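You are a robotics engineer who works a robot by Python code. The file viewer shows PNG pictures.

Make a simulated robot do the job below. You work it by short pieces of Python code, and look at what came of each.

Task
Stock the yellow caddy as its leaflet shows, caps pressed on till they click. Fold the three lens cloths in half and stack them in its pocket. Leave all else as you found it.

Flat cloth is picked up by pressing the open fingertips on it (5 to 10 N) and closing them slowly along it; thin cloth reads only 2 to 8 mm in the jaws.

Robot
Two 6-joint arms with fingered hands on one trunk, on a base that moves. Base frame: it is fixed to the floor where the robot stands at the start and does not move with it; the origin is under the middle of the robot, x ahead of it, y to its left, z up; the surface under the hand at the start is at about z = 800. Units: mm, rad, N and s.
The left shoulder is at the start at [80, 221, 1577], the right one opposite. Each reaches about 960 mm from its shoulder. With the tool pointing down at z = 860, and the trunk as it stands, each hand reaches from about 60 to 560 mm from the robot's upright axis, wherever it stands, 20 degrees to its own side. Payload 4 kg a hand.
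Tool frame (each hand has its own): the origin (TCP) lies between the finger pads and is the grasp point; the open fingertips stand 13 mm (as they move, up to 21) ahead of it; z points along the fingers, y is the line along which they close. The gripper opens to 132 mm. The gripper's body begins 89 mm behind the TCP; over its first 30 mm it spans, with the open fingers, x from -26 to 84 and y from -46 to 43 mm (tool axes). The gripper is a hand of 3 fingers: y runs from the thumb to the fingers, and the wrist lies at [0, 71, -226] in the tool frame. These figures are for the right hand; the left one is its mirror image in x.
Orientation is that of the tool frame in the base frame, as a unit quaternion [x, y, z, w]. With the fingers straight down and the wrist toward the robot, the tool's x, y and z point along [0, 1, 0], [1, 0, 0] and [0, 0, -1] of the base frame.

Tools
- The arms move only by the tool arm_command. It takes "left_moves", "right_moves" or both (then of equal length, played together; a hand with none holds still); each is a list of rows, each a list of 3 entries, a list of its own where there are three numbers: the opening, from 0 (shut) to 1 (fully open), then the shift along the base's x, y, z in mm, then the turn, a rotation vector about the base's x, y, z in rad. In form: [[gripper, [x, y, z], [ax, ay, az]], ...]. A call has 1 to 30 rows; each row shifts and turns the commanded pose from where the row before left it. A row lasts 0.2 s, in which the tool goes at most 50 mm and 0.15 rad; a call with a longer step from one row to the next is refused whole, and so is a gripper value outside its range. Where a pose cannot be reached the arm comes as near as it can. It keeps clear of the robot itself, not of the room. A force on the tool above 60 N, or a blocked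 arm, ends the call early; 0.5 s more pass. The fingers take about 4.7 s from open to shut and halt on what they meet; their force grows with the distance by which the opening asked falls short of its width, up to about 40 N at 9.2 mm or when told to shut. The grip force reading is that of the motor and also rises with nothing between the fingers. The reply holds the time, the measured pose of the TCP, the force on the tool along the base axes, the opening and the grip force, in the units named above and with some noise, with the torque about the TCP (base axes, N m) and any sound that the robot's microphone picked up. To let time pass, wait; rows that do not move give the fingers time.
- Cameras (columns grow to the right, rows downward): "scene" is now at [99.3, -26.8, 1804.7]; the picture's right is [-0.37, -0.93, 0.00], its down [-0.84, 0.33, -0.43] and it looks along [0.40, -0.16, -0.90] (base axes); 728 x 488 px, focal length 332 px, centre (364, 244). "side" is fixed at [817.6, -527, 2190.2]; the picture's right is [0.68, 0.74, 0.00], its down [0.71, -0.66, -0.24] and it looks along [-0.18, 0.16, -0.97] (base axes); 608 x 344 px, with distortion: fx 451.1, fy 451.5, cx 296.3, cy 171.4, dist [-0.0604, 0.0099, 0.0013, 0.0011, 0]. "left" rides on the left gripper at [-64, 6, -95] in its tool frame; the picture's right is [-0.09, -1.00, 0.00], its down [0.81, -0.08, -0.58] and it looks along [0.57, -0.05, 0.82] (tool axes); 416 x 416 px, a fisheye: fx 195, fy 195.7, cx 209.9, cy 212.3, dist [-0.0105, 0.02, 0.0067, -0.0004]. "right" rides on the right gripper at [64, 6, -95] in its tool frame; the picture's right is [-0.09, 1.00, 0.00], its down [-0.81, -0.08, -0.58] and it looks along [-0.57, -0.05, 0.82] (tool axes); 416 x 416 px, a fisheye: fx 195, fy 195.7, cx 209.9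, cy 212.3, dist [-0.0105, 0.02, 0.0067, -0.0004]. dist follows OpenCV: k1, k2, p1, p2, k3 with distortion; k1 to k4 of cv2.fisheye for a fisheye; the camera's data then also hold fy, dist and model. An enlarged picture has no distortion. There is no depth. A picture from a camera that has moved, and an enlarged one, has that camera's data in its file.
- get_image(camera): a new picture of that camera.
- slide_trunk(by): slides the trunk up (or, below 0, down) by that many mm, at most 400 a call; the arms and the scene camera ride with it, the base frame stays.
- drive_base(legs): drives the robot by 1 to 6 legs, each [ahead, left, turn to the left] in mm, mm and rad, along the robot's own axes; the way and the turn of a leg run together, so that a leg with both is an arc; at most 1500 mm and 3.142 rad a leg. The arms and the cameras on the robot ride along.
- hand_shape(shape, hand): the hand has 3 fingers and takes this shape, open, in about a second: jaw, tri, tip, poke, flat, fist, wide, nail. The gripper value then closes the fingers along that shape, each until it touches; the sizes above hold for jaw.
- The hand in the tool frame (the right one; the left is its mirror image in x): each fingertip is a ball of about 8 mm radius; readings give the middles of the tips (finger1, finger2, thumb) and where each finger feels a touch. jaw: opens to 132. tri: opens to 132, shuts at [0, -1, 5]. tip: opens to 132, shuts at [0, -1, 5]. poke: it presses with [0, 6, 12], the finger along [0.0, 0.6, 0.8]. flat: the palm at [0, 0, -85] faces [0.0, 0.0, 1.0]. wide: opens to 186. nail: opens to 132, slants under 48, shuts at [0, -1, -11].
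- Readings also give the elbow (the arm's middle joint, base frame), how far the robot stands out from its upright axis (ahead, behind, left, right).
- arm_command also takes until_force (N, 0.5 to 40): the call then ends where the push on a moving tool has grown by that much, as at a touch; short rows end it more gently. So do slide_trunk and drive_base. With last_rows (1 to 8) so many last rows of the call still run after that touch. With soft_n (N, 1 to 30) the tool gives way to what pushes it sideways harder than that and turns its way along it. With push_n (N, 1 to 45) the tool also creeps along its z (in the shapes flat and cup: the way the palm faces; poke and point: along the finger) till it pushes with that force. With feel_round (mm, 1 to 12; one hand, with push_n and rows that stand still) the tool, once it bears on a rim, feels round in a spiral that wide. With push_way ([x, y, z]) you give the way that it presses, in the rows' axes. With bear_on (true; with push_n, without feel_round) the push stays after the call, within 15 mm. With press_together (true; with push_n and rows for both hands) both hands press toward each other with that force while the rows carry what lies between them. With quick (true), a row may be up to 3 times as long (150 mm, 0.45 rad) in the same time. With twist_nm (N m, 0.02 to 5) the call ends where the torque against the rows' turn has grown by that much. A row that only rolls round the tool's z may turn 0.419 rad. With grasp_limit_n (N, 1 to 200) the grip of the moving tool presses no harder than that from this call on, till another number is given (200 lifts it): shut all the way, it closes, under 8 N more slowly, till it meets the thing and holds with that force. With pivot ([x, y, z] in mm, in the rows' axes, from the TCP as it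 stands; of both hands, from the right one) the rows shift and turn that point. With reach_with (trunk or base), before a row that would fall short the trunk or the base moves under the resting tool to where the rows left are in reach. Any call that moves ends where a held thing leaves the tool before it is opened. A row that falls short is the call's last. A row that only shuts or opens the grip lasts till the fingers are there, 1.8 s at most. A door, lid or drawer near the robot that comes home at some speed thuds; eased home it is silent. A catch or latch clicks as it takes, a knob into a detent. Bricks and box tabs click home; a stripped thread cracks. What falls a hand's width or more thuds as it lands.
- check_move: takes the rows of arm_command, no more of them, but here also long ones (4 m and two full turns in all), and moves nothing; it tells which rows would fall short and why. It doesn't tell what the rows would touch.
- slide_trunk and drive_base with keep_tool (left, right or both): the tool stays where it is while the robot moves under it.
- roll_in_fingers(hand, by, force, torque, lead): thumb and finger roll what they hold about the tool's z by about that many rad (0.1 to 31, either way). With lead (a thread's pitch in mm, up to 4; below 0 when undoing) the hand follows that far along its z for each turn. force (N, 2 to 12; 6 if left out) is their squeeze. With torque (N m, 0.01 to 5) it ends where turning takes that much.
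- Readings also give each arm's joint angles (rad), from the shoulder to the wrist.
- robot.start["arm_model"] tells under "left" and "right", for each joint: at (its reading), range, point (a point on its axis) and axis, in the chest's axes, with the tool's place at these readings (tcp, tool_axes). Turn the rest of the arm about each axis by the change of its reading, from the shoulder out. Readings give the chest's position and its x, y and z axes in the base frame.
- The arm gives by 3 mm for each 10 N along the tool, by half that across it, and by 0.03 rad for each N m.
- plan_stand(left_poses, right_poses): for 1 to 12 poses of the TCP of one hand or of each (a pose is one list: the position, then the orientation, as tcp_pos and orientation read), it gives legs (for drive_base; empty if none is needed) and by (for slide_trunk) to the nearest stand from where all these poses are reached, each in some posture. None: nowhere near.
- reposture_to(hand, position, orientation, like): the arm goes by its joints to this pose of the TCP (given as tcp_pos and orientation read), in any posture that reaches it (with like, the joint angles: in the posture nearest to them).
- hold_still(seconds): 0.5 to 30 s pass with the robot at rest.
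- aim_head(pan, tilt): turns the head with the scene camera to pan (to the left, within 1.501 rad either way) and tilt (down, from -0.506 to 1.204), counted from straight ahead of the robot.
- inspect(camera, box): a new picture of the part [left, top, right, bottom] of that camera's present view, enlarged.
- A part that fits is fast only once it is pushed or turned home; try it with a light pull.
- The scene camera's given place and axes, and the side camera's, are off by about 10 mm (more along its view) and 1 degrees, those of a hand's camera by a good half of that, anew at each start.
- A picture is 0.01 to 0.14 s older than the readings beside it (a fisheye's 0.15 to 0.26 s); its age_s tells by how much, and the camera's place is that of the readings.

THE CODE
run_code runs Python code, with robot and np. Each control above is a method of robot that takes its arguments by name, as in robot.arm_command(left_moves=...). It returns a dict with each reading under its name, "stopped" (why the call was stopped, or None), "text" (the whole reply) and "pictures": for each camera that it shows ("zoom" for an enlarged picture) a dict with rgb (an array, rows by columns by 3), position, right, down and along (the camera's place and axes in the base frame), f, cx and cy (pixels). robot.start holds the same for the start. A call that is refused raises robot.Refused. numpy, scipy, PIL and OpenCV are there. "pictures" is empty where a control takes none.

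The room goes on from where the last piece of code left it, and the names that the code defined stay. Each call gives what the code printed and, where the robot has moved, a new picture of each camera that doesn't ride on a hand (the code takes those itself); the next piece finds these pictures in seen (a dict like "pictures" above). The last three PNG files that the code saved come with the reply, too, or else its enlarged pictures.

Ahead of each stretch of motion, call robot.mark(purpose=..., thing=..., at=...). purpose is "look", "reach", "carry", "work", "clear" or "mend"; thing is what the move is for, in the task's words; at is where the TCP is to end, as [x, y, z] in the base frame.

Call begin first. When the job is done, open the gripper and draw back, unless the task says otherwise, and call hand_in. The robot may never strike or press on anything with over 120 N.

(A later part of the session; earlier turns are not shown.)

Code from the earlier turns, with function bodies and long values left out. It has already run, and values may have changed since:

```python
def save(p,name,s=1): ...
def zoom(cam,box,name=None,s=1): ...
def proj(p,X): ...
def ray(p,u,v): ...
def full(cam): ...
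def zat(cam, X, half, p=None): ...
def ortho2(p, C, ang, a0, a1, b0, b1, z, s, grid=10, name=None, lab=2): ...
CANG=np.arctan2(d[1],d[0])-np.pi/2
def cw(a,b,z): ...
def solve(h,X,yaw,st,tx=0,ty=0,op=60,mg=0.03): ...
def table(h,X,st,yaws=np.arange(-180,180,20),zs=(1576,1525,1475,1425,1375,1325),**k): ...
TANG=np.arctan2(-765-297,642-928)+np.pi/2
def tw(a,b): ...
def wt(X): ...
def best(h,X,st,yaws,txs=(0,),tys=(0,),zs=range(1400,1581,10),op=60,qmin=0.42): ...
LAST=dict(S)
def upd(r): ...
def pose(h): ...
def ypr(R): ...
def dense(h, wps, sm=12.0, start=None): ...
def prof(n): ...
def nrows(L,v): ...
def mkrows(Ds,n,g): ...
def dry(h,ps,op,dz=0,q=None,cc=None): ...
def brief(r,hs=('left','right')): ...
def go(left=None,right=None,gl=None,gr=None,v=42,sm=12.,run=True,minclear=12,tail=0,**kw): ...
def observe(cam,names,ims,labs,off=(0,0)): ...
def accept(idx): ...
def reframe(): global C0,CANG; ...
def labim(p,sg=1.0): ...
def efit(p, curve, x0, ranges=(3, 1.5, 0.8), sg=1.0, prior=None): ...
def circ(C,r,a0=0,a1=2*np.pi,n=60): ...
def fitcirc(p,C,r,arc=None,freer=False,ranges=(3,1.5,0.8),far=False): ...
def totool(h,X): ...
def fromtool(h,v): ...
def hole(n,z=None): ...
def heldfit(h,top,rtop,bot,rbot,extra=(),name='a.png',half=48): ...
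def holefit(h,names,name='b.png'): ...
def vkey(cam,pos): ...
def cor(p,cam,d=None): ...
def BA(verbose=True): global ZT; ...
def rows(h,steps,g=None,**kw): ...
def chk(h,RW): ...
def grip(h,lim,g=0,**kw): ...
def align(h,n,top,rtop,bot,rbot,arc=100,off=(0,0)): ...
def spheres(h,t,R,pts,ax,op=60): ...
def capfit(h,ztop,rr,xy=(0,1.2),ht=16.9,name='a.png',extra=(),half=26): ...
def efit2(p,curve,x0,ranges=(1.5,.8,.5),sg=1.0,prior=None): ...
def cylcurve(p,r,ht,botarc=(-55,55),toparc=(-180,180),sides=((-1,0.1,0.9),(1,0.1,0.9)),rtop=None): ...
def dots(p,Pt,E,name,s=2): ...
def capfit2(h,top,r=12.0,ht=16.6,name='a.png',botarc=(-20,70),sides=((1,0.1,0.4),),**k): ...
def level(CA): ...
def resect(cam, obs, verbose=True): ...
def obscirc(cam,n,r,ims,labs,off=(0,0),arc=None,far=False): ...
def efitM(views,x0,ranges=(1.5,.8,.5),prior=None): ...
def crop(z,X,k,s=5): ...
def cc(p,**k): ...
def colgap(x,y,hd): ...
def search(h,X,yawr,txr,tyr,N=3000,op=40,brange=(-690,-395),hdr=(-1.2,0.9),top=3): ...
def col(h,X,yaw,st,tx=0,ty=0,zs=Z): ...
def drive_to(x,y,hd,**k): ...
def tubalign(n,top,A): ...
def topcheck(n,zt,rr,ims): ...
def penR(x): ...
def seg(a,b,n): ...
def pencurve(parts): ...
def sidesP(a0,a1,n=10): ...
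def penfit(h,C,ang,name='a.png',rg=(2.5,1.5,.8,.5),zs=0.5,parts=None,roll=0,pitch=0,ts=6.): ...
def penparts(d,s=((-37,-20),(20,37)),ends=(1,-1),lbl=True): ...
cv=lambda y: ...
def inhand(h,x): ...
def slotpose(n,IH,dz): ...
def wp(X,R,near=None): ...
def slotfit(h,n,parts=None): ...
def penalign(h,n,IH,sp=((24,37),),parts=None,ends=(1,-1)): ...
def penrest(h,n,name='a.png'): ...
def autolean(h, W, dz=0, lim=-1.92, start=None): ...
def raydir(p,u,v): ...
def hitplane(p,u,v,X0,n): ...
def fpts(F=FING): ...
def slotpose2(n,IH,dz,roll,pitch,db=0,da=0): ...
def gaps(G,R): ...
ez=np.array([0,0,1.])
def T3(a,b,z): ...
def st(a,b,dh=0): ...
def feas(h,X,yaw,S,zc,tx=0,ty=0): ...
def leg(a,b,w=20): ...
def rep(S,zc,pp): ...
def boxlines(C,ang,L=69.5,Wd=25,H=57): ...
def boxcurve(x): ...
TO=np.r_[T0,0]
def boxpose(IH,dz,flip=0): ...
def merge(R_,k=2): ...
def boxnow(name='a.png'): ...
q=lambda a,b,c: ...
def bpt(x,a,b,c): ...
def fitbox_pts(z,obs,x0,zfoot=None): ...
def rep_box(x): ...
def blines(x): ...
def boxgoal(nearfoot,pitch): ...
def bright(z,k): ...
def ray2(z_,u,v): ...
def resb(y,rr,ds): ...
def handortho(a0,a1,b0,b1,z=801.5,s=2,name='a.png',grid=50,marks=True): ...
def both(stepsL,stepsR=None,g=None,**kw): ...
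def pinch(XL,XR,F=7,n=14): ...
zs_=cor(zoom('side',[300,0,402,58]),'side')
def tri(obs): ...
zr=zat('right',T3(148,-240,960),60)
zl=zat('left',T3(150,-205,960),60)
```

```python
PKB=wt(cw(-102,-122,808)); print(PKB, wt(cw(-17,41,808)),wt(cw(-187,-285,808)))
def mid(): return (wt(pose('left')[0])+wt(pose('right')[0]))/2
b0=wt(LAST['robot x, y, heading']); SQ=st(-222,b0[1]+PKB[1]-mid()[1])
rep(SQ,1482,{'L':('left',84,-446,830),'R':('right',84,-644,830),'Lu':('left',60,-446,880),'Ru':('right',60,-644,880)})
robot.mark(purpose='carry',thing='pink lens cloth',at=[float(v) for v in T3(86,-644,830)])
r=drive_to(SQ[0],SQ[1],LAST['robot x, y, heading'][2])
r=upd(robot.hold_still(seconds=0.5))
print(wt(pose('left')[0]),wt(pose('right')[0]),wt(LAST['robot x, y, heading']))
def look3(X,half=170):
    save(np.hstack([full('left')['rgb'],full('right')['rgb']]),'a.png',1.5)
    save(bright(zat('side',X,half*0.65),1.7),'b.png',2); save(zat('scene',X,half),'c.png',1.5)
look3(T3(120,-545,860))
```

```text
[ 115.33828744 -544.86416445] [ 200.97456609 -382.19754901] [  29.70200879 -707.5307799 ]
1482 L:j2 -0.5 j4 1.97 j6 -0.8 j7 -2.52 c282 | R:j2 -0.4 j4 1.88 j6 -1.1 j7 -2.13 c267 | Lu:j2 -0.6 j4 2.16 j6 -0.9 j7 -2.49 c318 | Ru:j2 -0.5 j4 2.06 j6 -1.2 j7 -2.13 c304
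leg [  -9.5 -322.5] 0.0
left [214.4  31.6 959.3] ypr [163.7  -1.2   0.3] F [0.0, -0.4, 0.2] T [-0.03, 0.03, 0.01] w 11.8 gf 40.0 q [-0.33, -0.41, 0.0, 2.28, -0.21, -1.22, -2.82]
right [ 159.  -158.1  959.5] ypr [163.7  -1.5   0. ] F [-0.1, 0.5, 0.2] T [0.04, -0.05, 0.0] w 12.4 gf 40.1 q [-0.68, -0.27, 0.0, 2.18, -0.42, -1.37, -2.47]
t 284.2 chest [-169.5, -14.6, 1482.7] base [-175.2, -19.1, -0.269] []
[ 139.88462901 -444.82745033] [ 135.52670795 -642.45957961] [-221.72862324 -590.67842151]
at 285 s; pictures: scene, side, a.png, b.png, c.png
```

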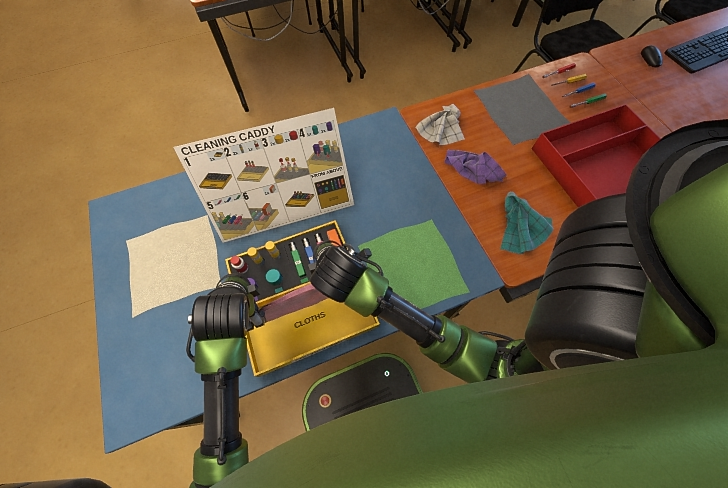

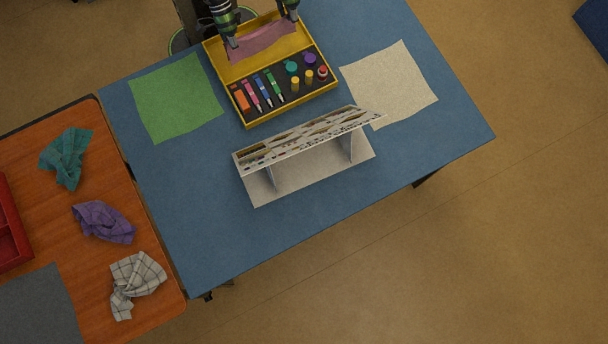

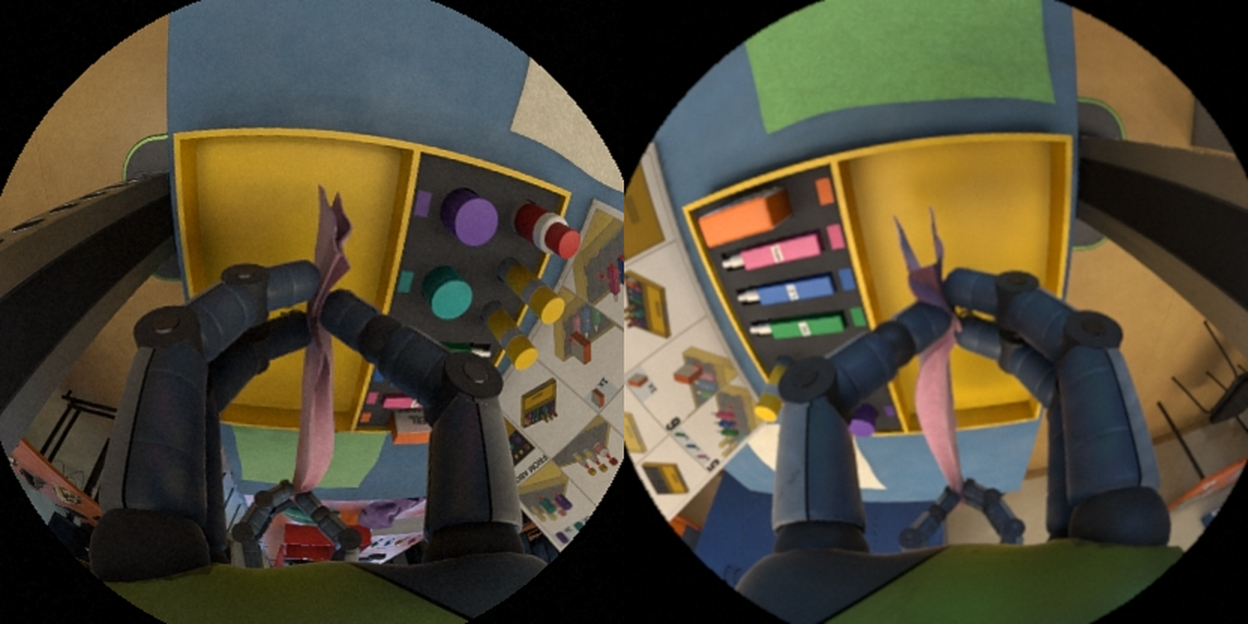

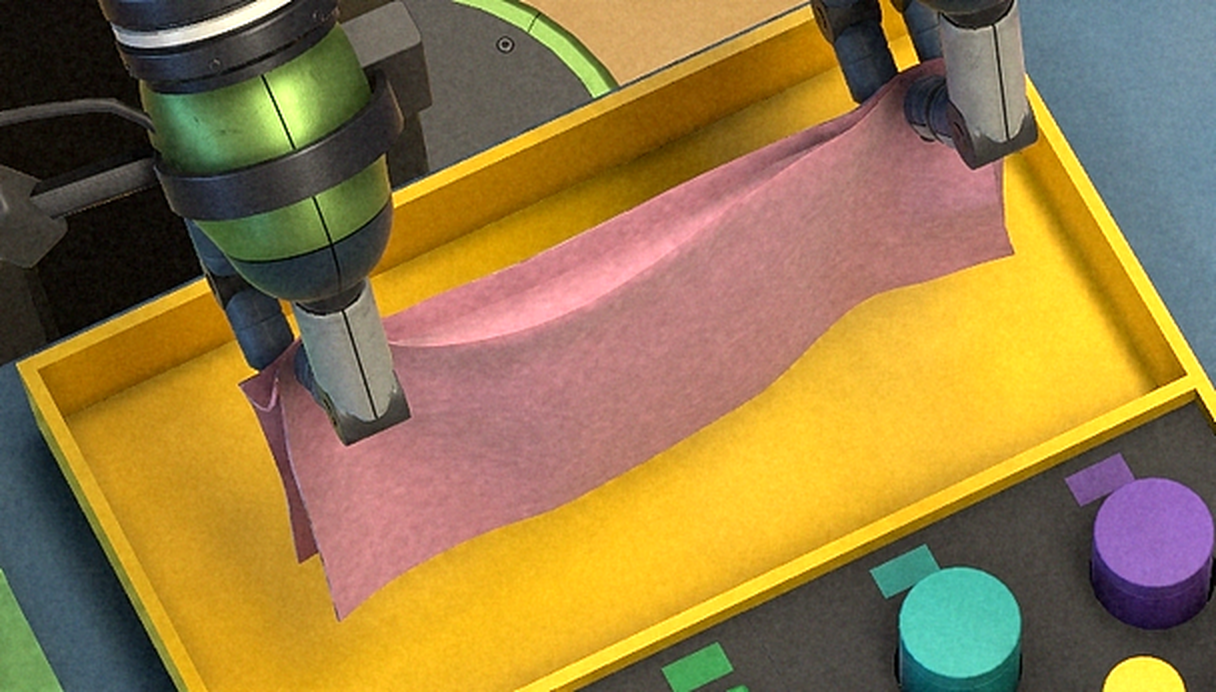

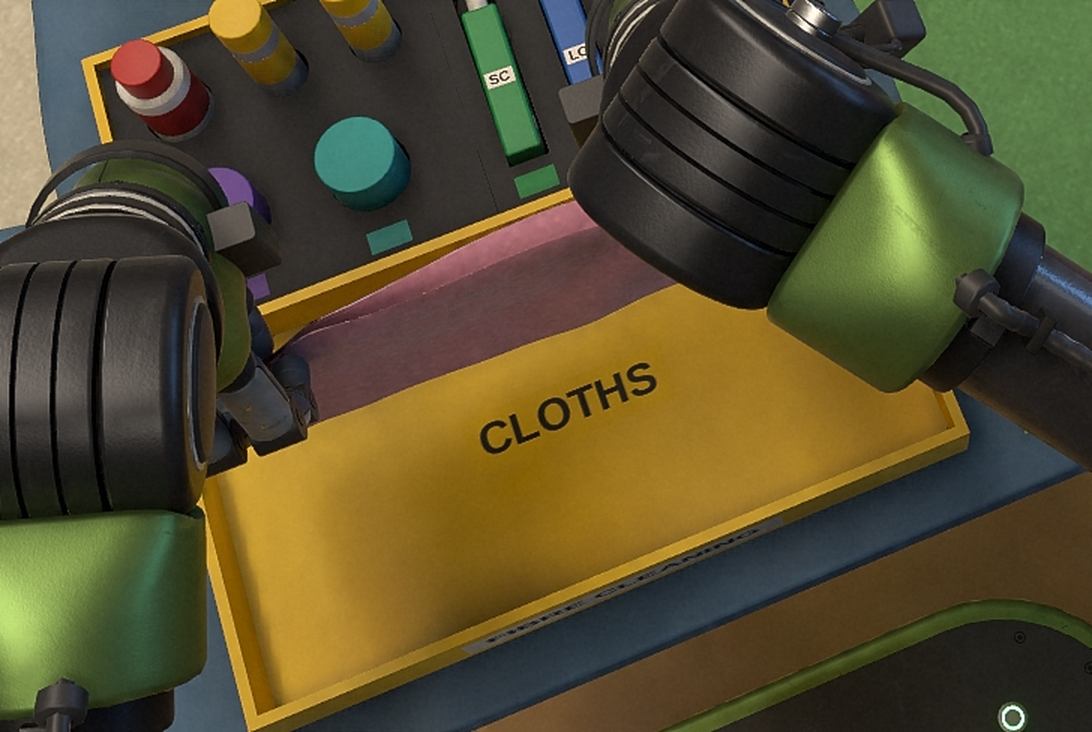

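```python
YC=np.degrees(CANG)
def laypath(AZ,bl,br,lean=None):
    ln=lean or [-1.4]*len(AZ)
    return [(T3(a+0.4,bl,z_),YC-180,l,0) for (a,z_),l in zip(AZ,ln)],[(T3(a-0.4,br,z_),YC+180,l,0) for (a,z_),l in zip(AZ,ln)]
AZ=[(160,942),(178,924),(178,913),(164,902),(130,873),(101,848),(88,834)]
Wl,Wr=laypath(AZ,-446,-643.7)
RW=go(left=Wl,right=Wr,v=12,sm=5,tail=2,run=False)
```

```text
left rows 19 unreached [] clear 236 sph 16 j6min -1.22 j4min 1.97 qend [-0.43 -0.52  0.    1.97 -0.35 -0.86 -2.56]
right rows 19 unreached [] clear 223 sph 16 j6min -1.36 j4min 1.88 qend [-0.79 -0.38  0.    1.88 -0.53 -1.06 -2.19]
check: every row is in reach
left fingertips at the last pose, as now bent (base frame): [[158.0, 56.0, 831.0], [151.0, 33.0, 831.0], [171.0, 40.0, 833.0]]
right fingertips at the last pose, as now bent (base frame): [[102.0, -159.0, 832.0], [105.0, -135.0, 831.0], [118.0, -151.0, 834.0]]
at 285 s; pictures: scene, side
```

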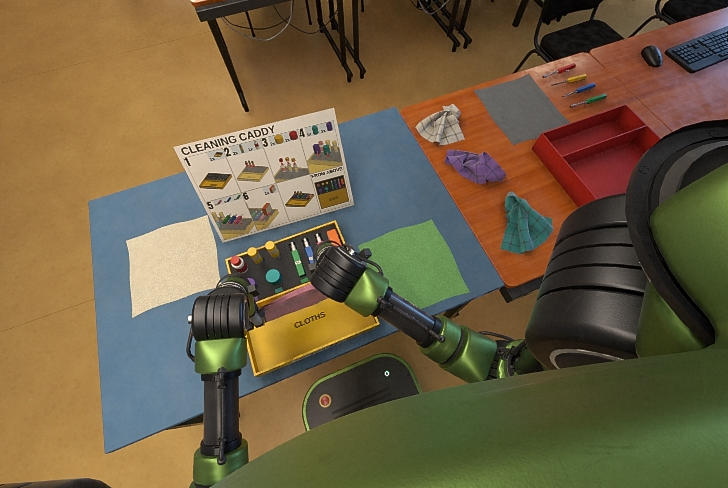

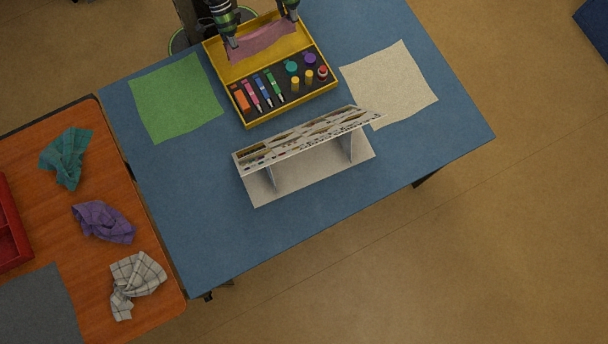

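```python
r=go(left=Wl[:5],right=Wr[:5],v=12,sm=5,tail=2)
look3(T3(130,-545,830))
```

```text
left rows 14 unreached [] clear 236 sph 16 j6min -1.22 j4min 2.04 qend [-0.35 -0.43  0.    2.04 -0.26 -0.98 -2.72]
right rows 14 unreached [] clear 223 sph 16 j6min -1.36 j4min 1.94 qend [-0.68 -0.3   0.    1.94 -0.45 -1.13 -2.37]
check: every row is in reach
left fingertips at the last pose, as now bent (base frame): [[198.0, 45.0, 870.0], [192.0, 21.0, 870.0], [211.0, 29.0, 872.0]]
right fingertips at the last pose, as now bent (base frame): [[142.0, -170.0, 871.0], [146.0, -146.0, 870.0], [159.0, -162.0, 873.0]]
left [203.7  30.  873.2] ypr [ 1.647e+02 -1.400e+00  1.000e-01] F [0.3, -0.7, 0.0] T [0.03, 0.08, 0.02] w 11.8 gf 40.0 q [-0.35, -0.44, 0.0, 2.05, -0.26, -0.97, -2.71]
right [ 151.8 -160.3  873.1] ypr [ 1.646e+02 -1.600e+00 -1.000e-01] F [-0.5, -0.2, 1.3] T [0.12, -0.07, 0.02] w 12.4 gf 39.7 q [-0.69, -0.31, 0.0, 1.95, -0.45, -1.14, -2.37]
t 288.5 chest [-171.3, -18.5, 1482.7] base [-173.7, -17.6, -0.271] ['left_mean force: [0.29, -0.62, 0.16]', 'right_mean force: [-0.55, 0.04, 1.05]', "left joints allow a turn about the tool's z of: [0.175, -1.571]", "right joints allow a turn about the tool's z of: [1.396, -0.349]"]
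at 288 s; pictures: scene, side, a.png, b.png, c.png
```

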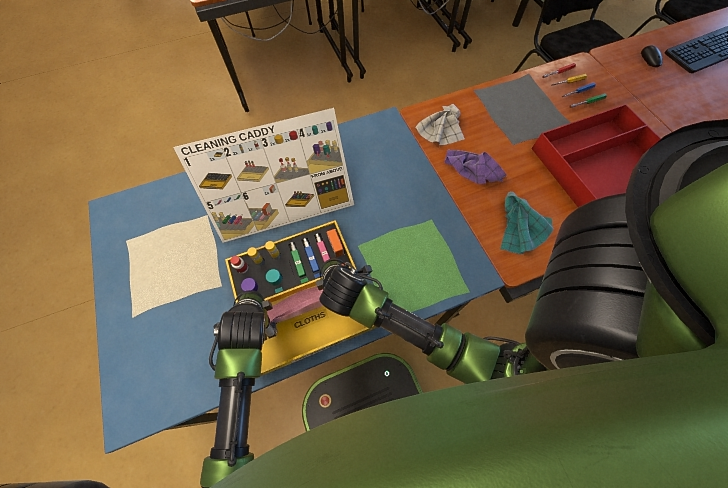

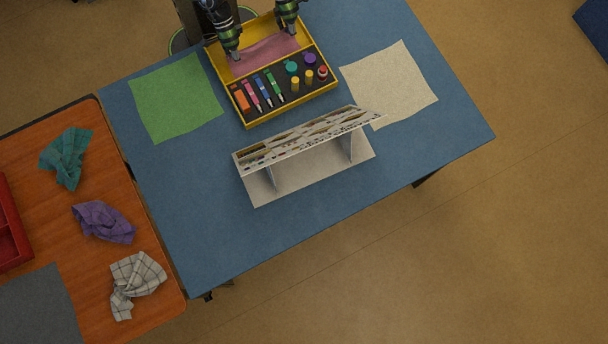

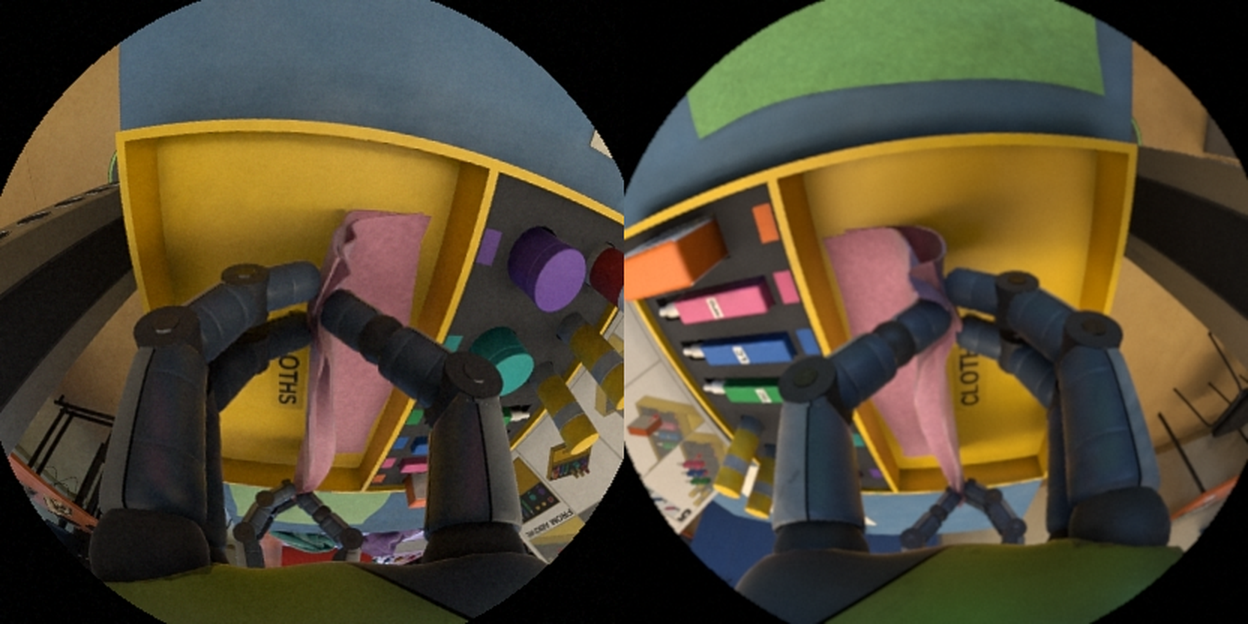

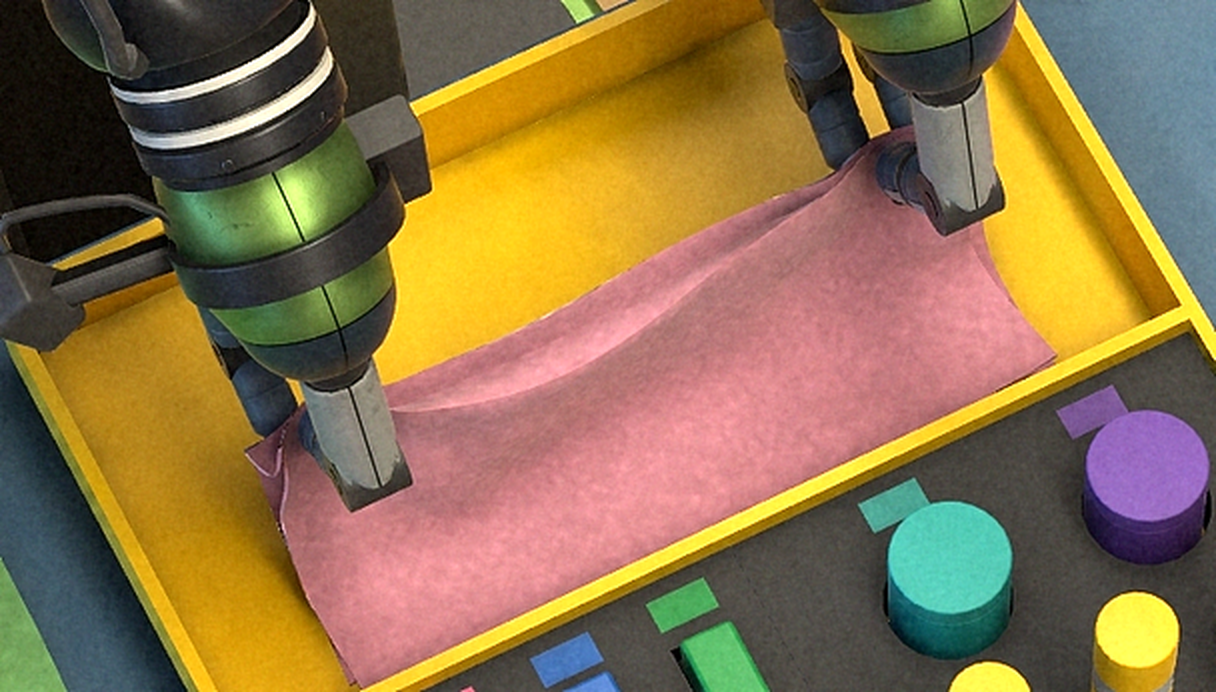

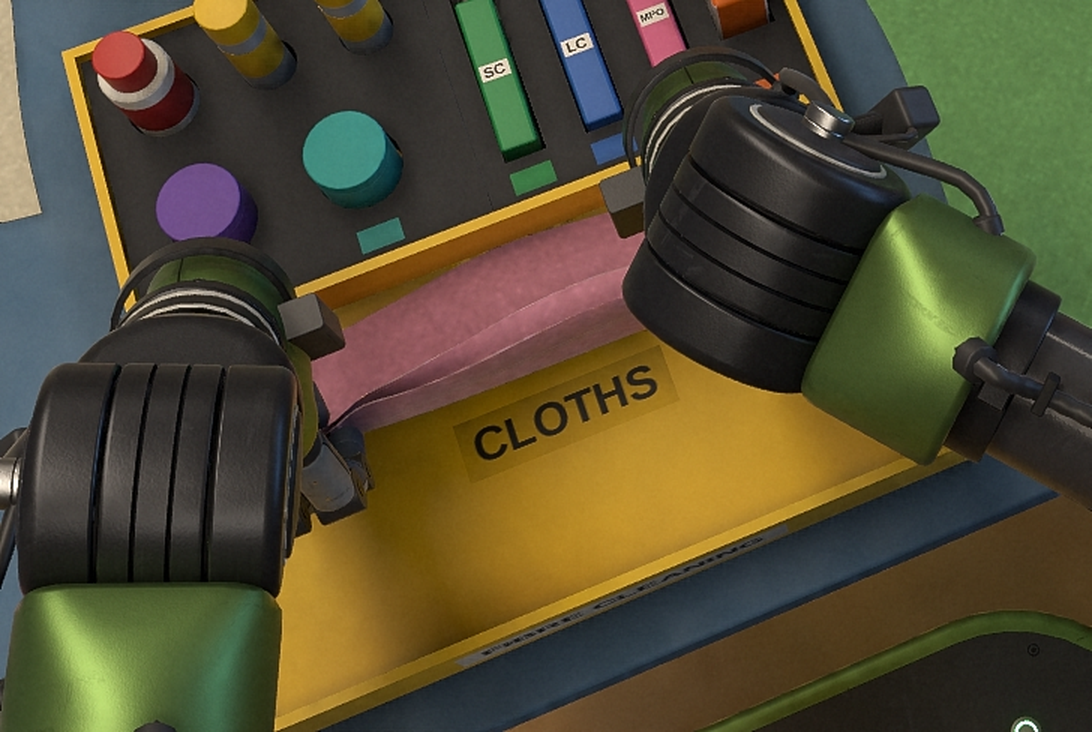

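```python
Wl,Wr=laypath([(100,851),(83,835)],-446,-643.7)
r=go(left=Wl,right=Wr,v=12,sm=5,tail=2)
look3(T3(115,-545,830))
handortho(10,220,-720,-370,z=811,s=1.8,marks=False,name='c.png')
```

```text
left rows 8 unreached [] clear 261 sph 16 j6min -0.97 j4min 1.98 qend [-0.44 -0.53  0.    1.98 -0.36 -0.86 -2.55]
right rows 8 unreached [] clear 247 sph 16 j6min -1.13 j4min 1.89 qend [-0.81 -0.39  0.    1.89 -0.54 -1.07 -2.18]
check: every row is in reach
left fingertips at the last pose, as now bent (base frame): [[153.0, 57.0, 832.0], [147.0, 34.0, 832.0], [166.0, 41.0, 833.0]]
right fingertips at the last pose, as now bent (base frame): [[97.0, -158.0, 833.0], [100.0, -134.0, 832.0], [113.0, -150.0, 835.0]]
left [158.2  42.6 834.7] ypr [ 1.647e+02 -1.600e+00 -1.000e-01] F [0.4, -0.8, 0.5] T [0.01, 0.09, 0.02] w 11.8 gf 39.7 q [-0.44, -0.54, 0.0, 1.99, -0.36, -0.86, -2.54]
right [ 106.1 -148.2  835.6] ypr [ 1.646e+02 -1.200e+00  1.000e-01] F [0.2, -0.1, 0.7] T [0.15, 0.02, 0.01] w 12.4 gf 40.4 q [-0.83, -0.39, 0.0, 1.9, -0.55, -1.08, -2.16]
t 290.9 chest [-171.7, -18.4, 1482.7] base [-173.7, -17.6, -0.271] ['left_mean force: [0.25, -0.81, 0.24]', 'right_mean force: [0.44, -0.08, 0.77]', "left joints allow a turn about the tool's z of: [0.175, -1.745]", "right joints allow a turn about the tool's z of: [1.396, -0.524]"]
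at 291 s; pictures: scene, side, a.png, b.png, c.png
```

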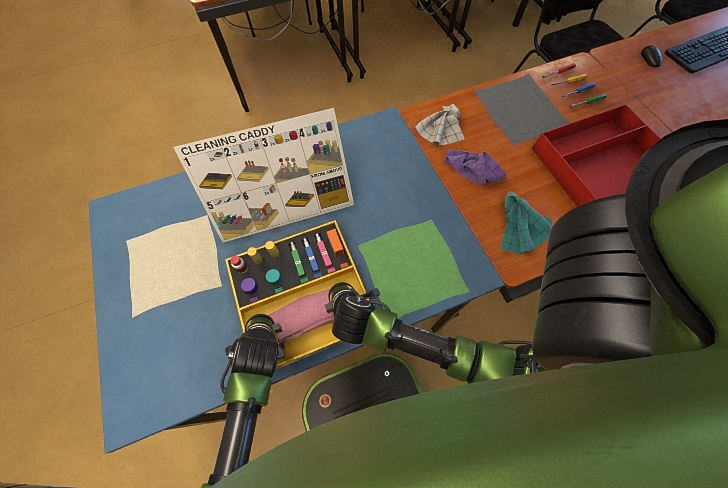

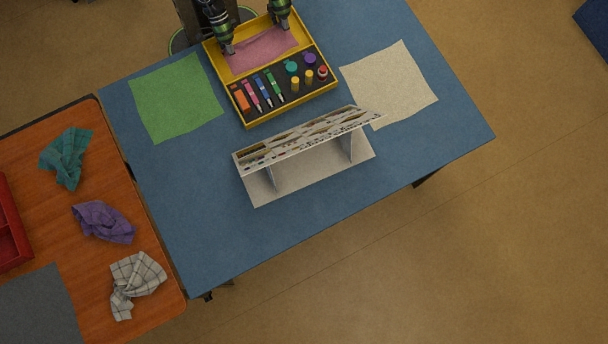

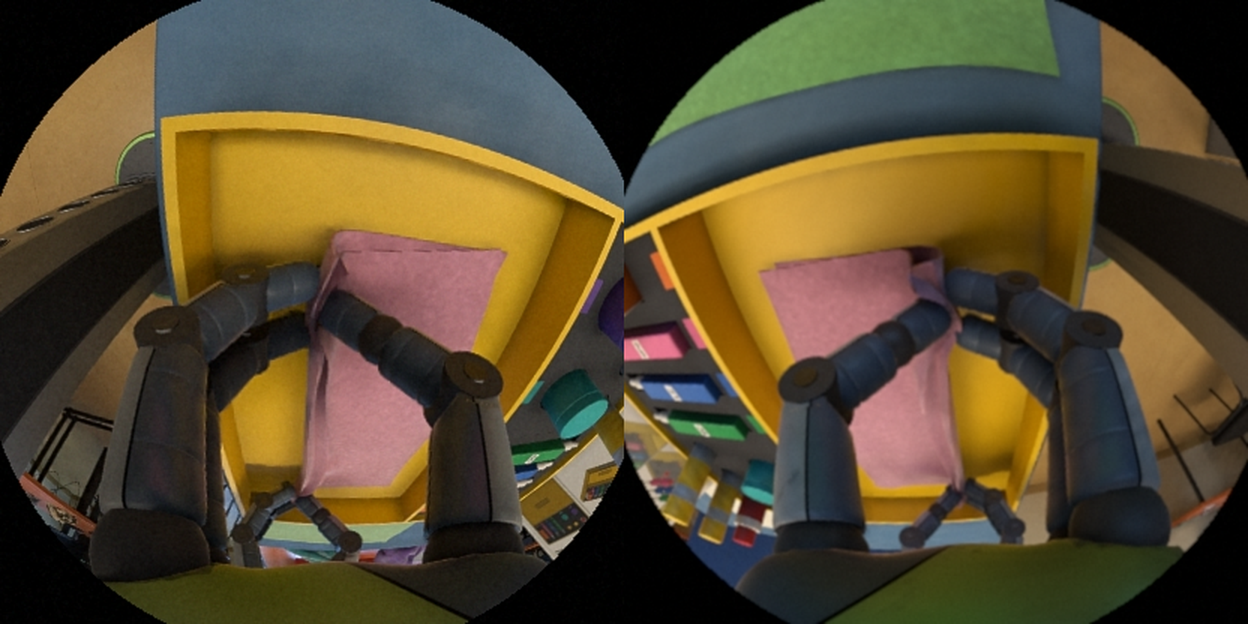

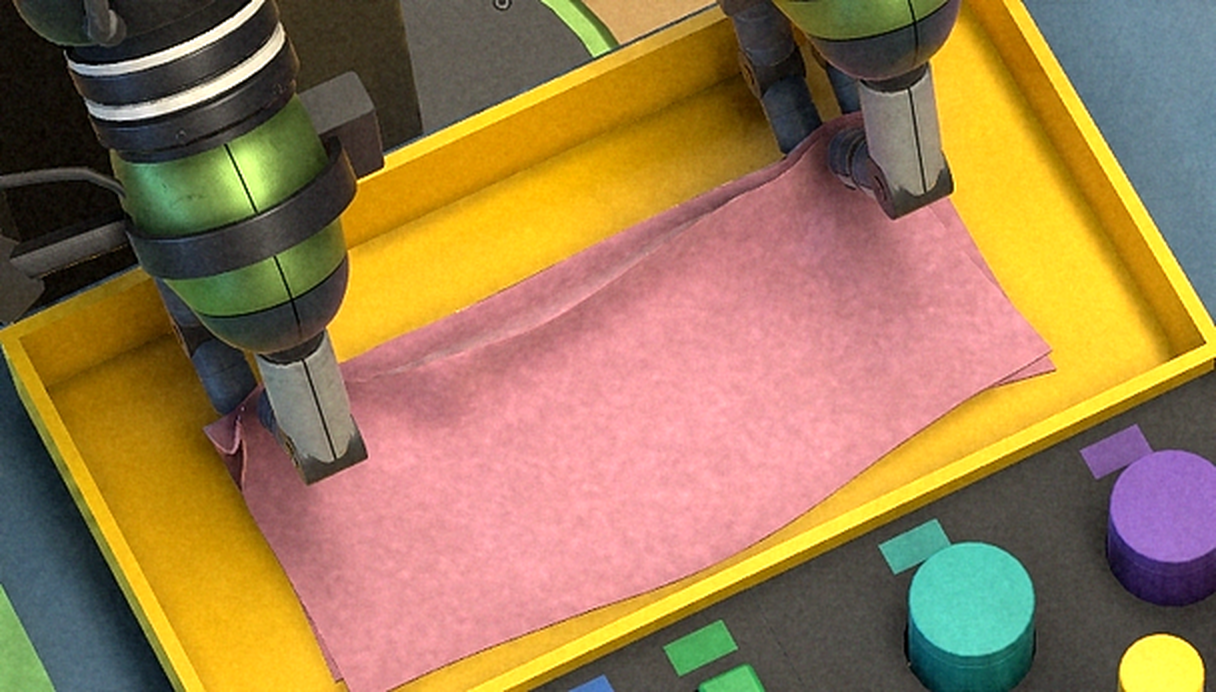

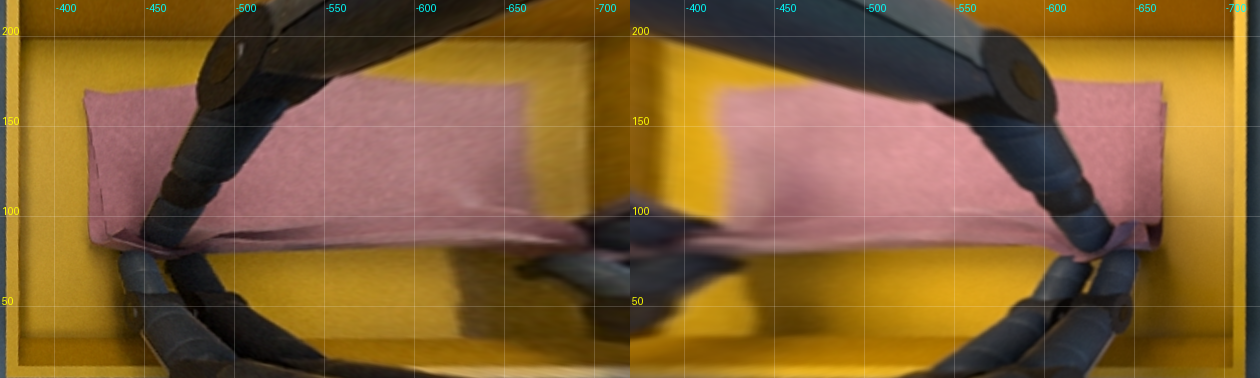

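```python
eA=np.r_[tw(1,0)-tw(0,0),0]; eB=np.r_[tw(0,1)-tw(0,0),0]
robot.mark(purpose='clear',thing='pink lens cloth',at=[float(v) for v in T3(60,-644,890)])
r=both([-eA*2.4+ez*0.8]*5+[(0,0,0)]*2,g=[0.08,0.12,0.16,0.2,0.2,0.2,0.2]); print(r['left_fingertips'],r['right_fingertips'])
look3(T3(105,-545,830))
```

```text
left [147.1  46.  838.4] ypr [ 1.647e+02 -1.600e+00 -1.000e-01] F [0.6, -0.1, 0.1] T [0.01, 0.09, 0.01] w 25.1 gf 0.0 q [-0.47, -0.57, 0.0, 2.02, -0.38, -0.87, -2.51]
right [  95.  -145.1  838.5] ypr [ 1.646e+02 -1.200e+00  1.000e-01] F [-0.9, -0.3, 0.7] T [0.06, -0.13, 0.02] w 26.7 gf 0.1 q [-0.87, -0.41, 0.0, 1.92, -0.56, -1.1, -2.12]
t 293.1 chest [-171.9, -18.4, 1482.7] base [-173.7, -17.6, -0.271] ['left_mean force: [0.57, -0.11, -0.03]', 'right_mean force: [-0.93, -0.39, 0.72]', "left joints allow a turn about the tool's z of: [0.175, -1.745]", "right joints allow a turn about the tool's z of: [1.396, -0.524]"]
[[-12.2, 20.9, 4.5], [11.6, 22.5, 5.9], [0.1, -21.7, 4.8]] [[12.2, 20.8, 5.0], [-11.8, 21.4, 5.3], [0.2, -21.1, 4.1]]
at 293 s; pictures: scene, side, a.png, b.png, c.png
```

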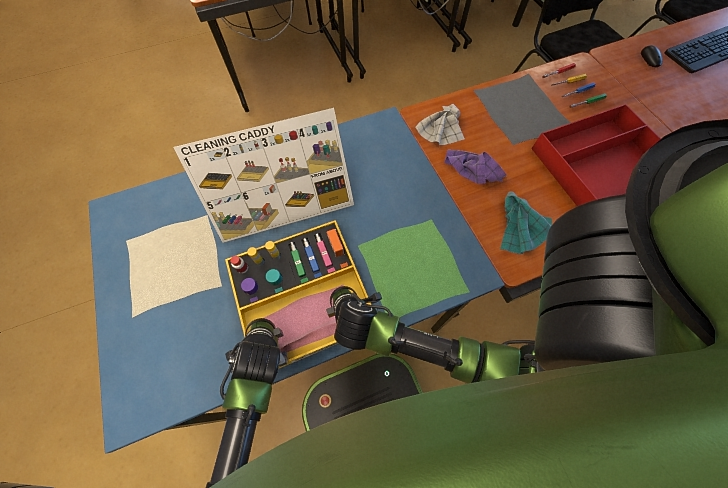

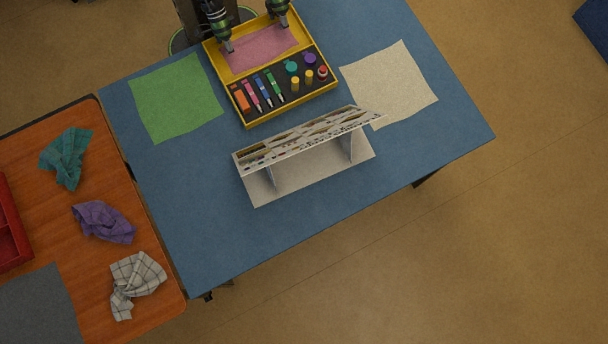

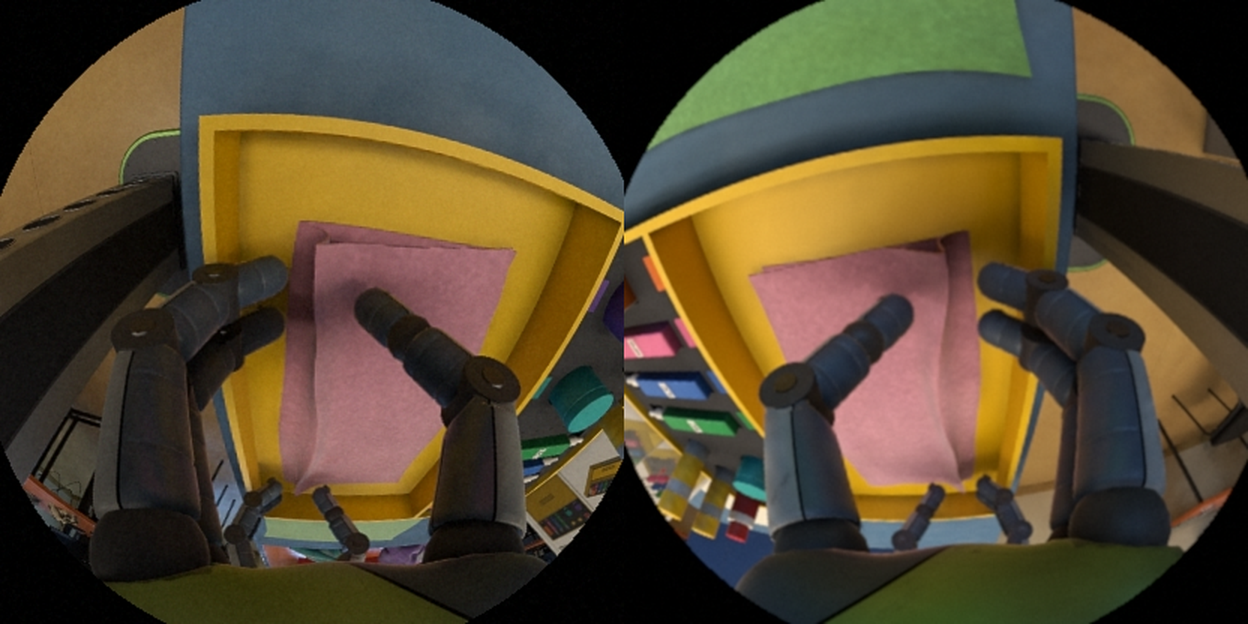

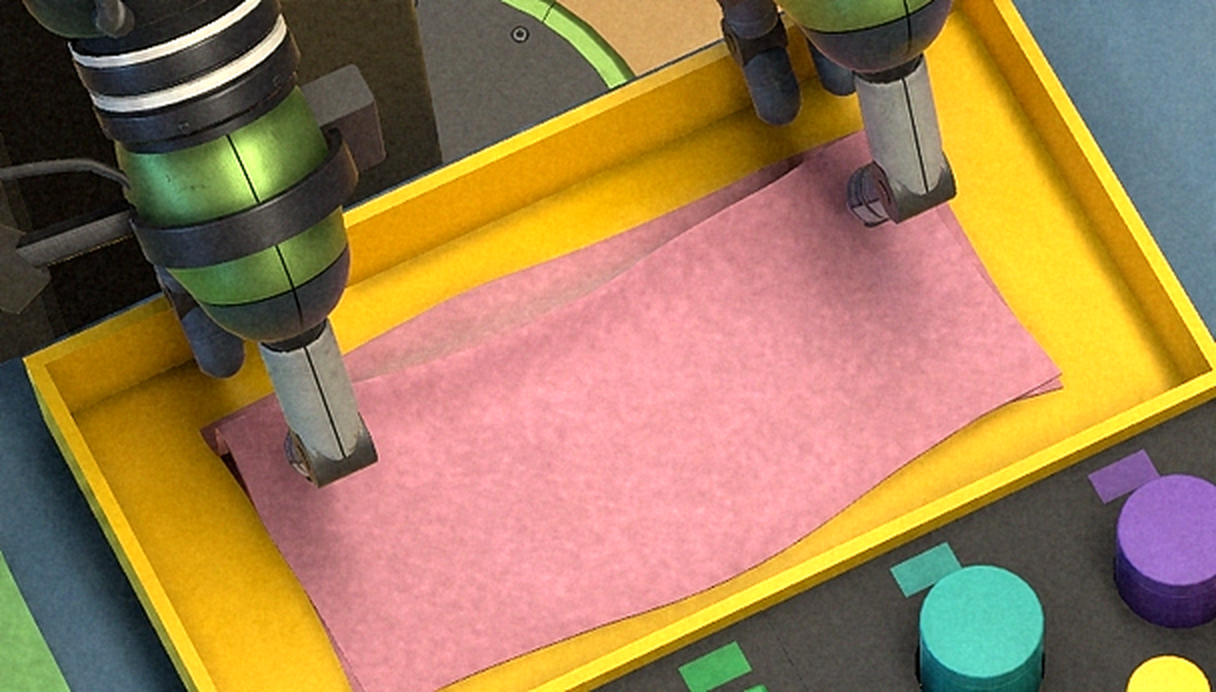

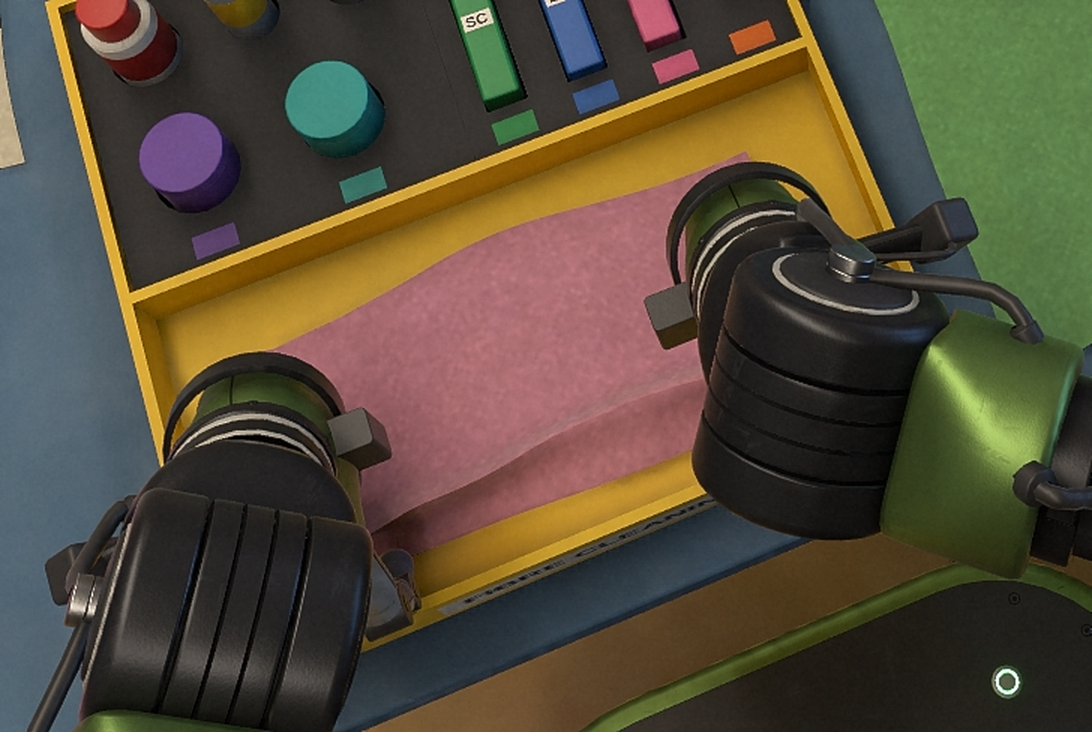

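```python
zl=zat('left',T3(72,-428,815),32); zr=zat('right',T3(72,-662,815),32)
save(np.hstack([bright(zl,1.8)['rgb'],bright(zr,1.8)['rgb']]),'a.png',1.5)
zl2=zat('left',T3(72,-520,815),60); zr2=zat('right',T3(72,-570,815),60)
save(np.hstack([bright(zl2,1.8)['rgb'],bright(zr2,1.8)['rgb']]),'b.png',1.5)
zs_=zat('side',T3(80,-640,815),40); save(bright(zs_,1.7),'c.png',2)
```

```text
at 293 s; pictures: a.png, b.png, c.png
```

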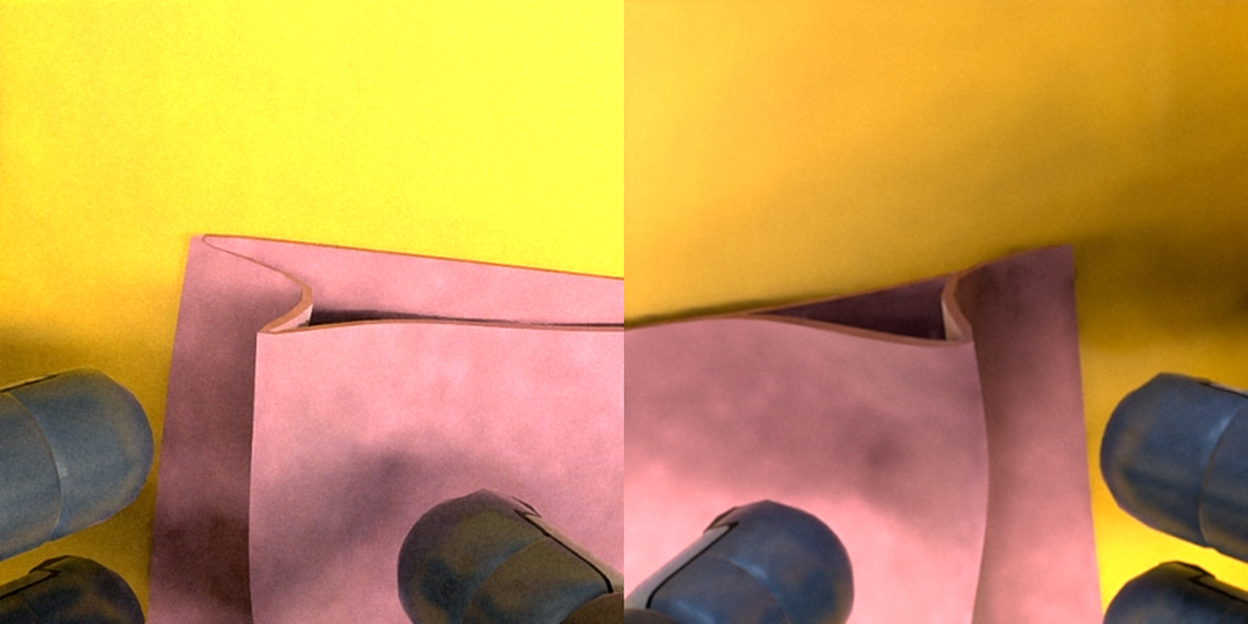

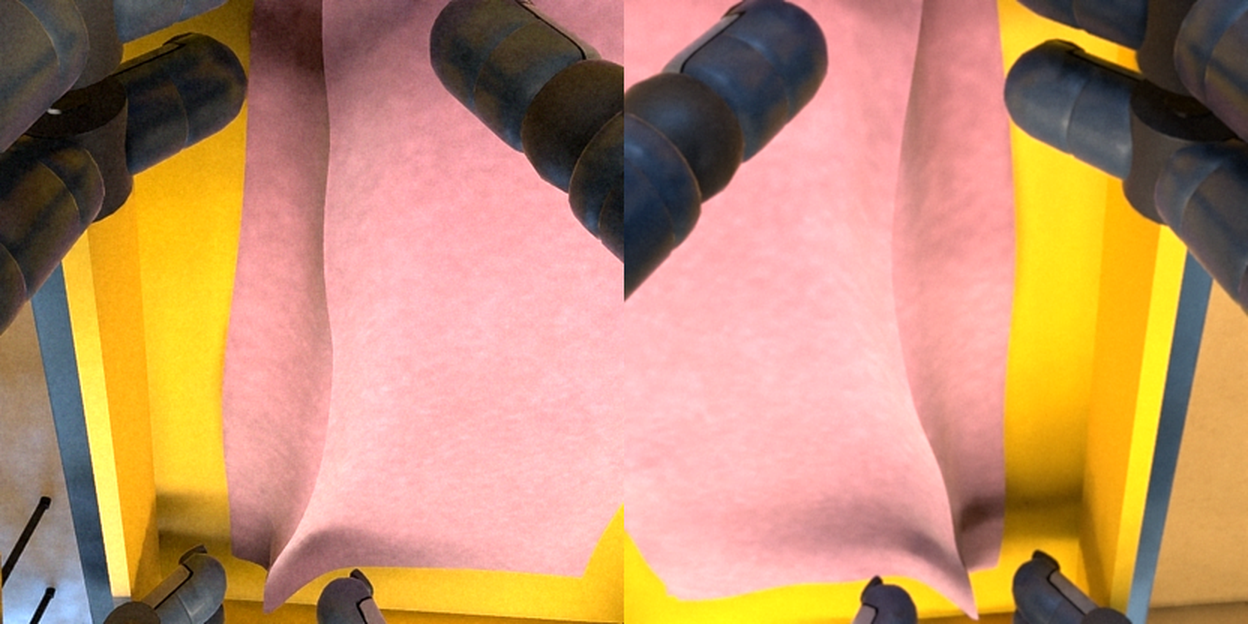

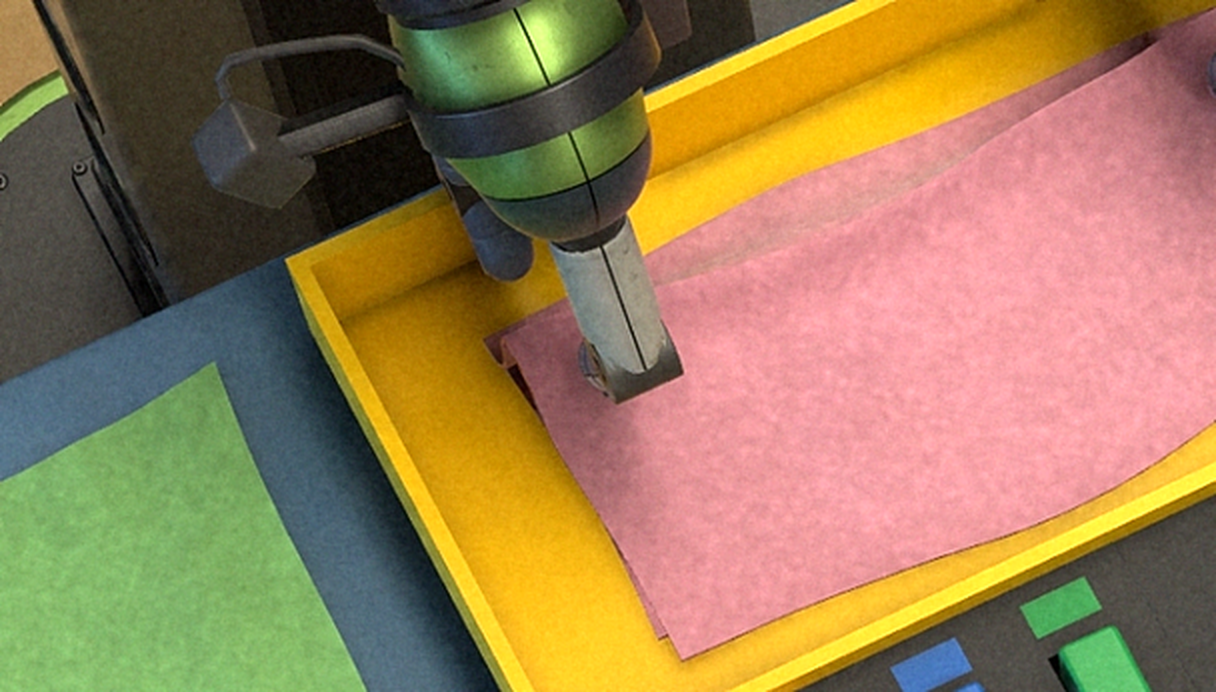

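```python
pl=full('left'); pr=full('right')
a=ortho2(pl,TO,TANG,30,200,-490,-400,810,5,grid=10,lab=2); b=ortho2(pr,TO,TANG,30,200,-690,-600,810,5,grid=10,lab=2)
save(np.clip(np.hstack([a,b]).astype(float)*1.5,0,255),'a.png')
print('B right',tri([(zs_,484/2,340/2),(zr,(1070-624)/1.5,246/1.5)]),'A right',tri([(zs_,510/2,335/2),(zr,(972-624)/1.5,343/1.5)]),'V right',tri([(zs_,504/2,364/2),(zr,(952-624)/1.5,280/1.5)]))
print('A left',tri([(zl,258/1.5,333/1.5),(zr2,(975-624)/1.5,618/1.5)]),'A right2',tri([(zl2,268/1.5,612/1.5),(zr,(972-624)/1.5,343/1.5)]))
```

```text
B right (array([  56.9, -670.1,  811.9]), [np.float64(0.9), np.float64(3.2)]) A right (array([  68.2, -665.5,  827. ]), [np.float64(0.7), np.float64(2.8)]) V right (array([  69.9, -669.3,  817.6]), [np.float64(0.2), np.float64(0.9)])
A left (array([  67.4, -423.2,  825.5]), [np.float64(7.7), np.float64(2.5)]) A right2 (array([  68.6, -665.4,  825.8]), [np.float64(0.4), np.float64(1.1)])
at 293 s; pictures: a.png
```

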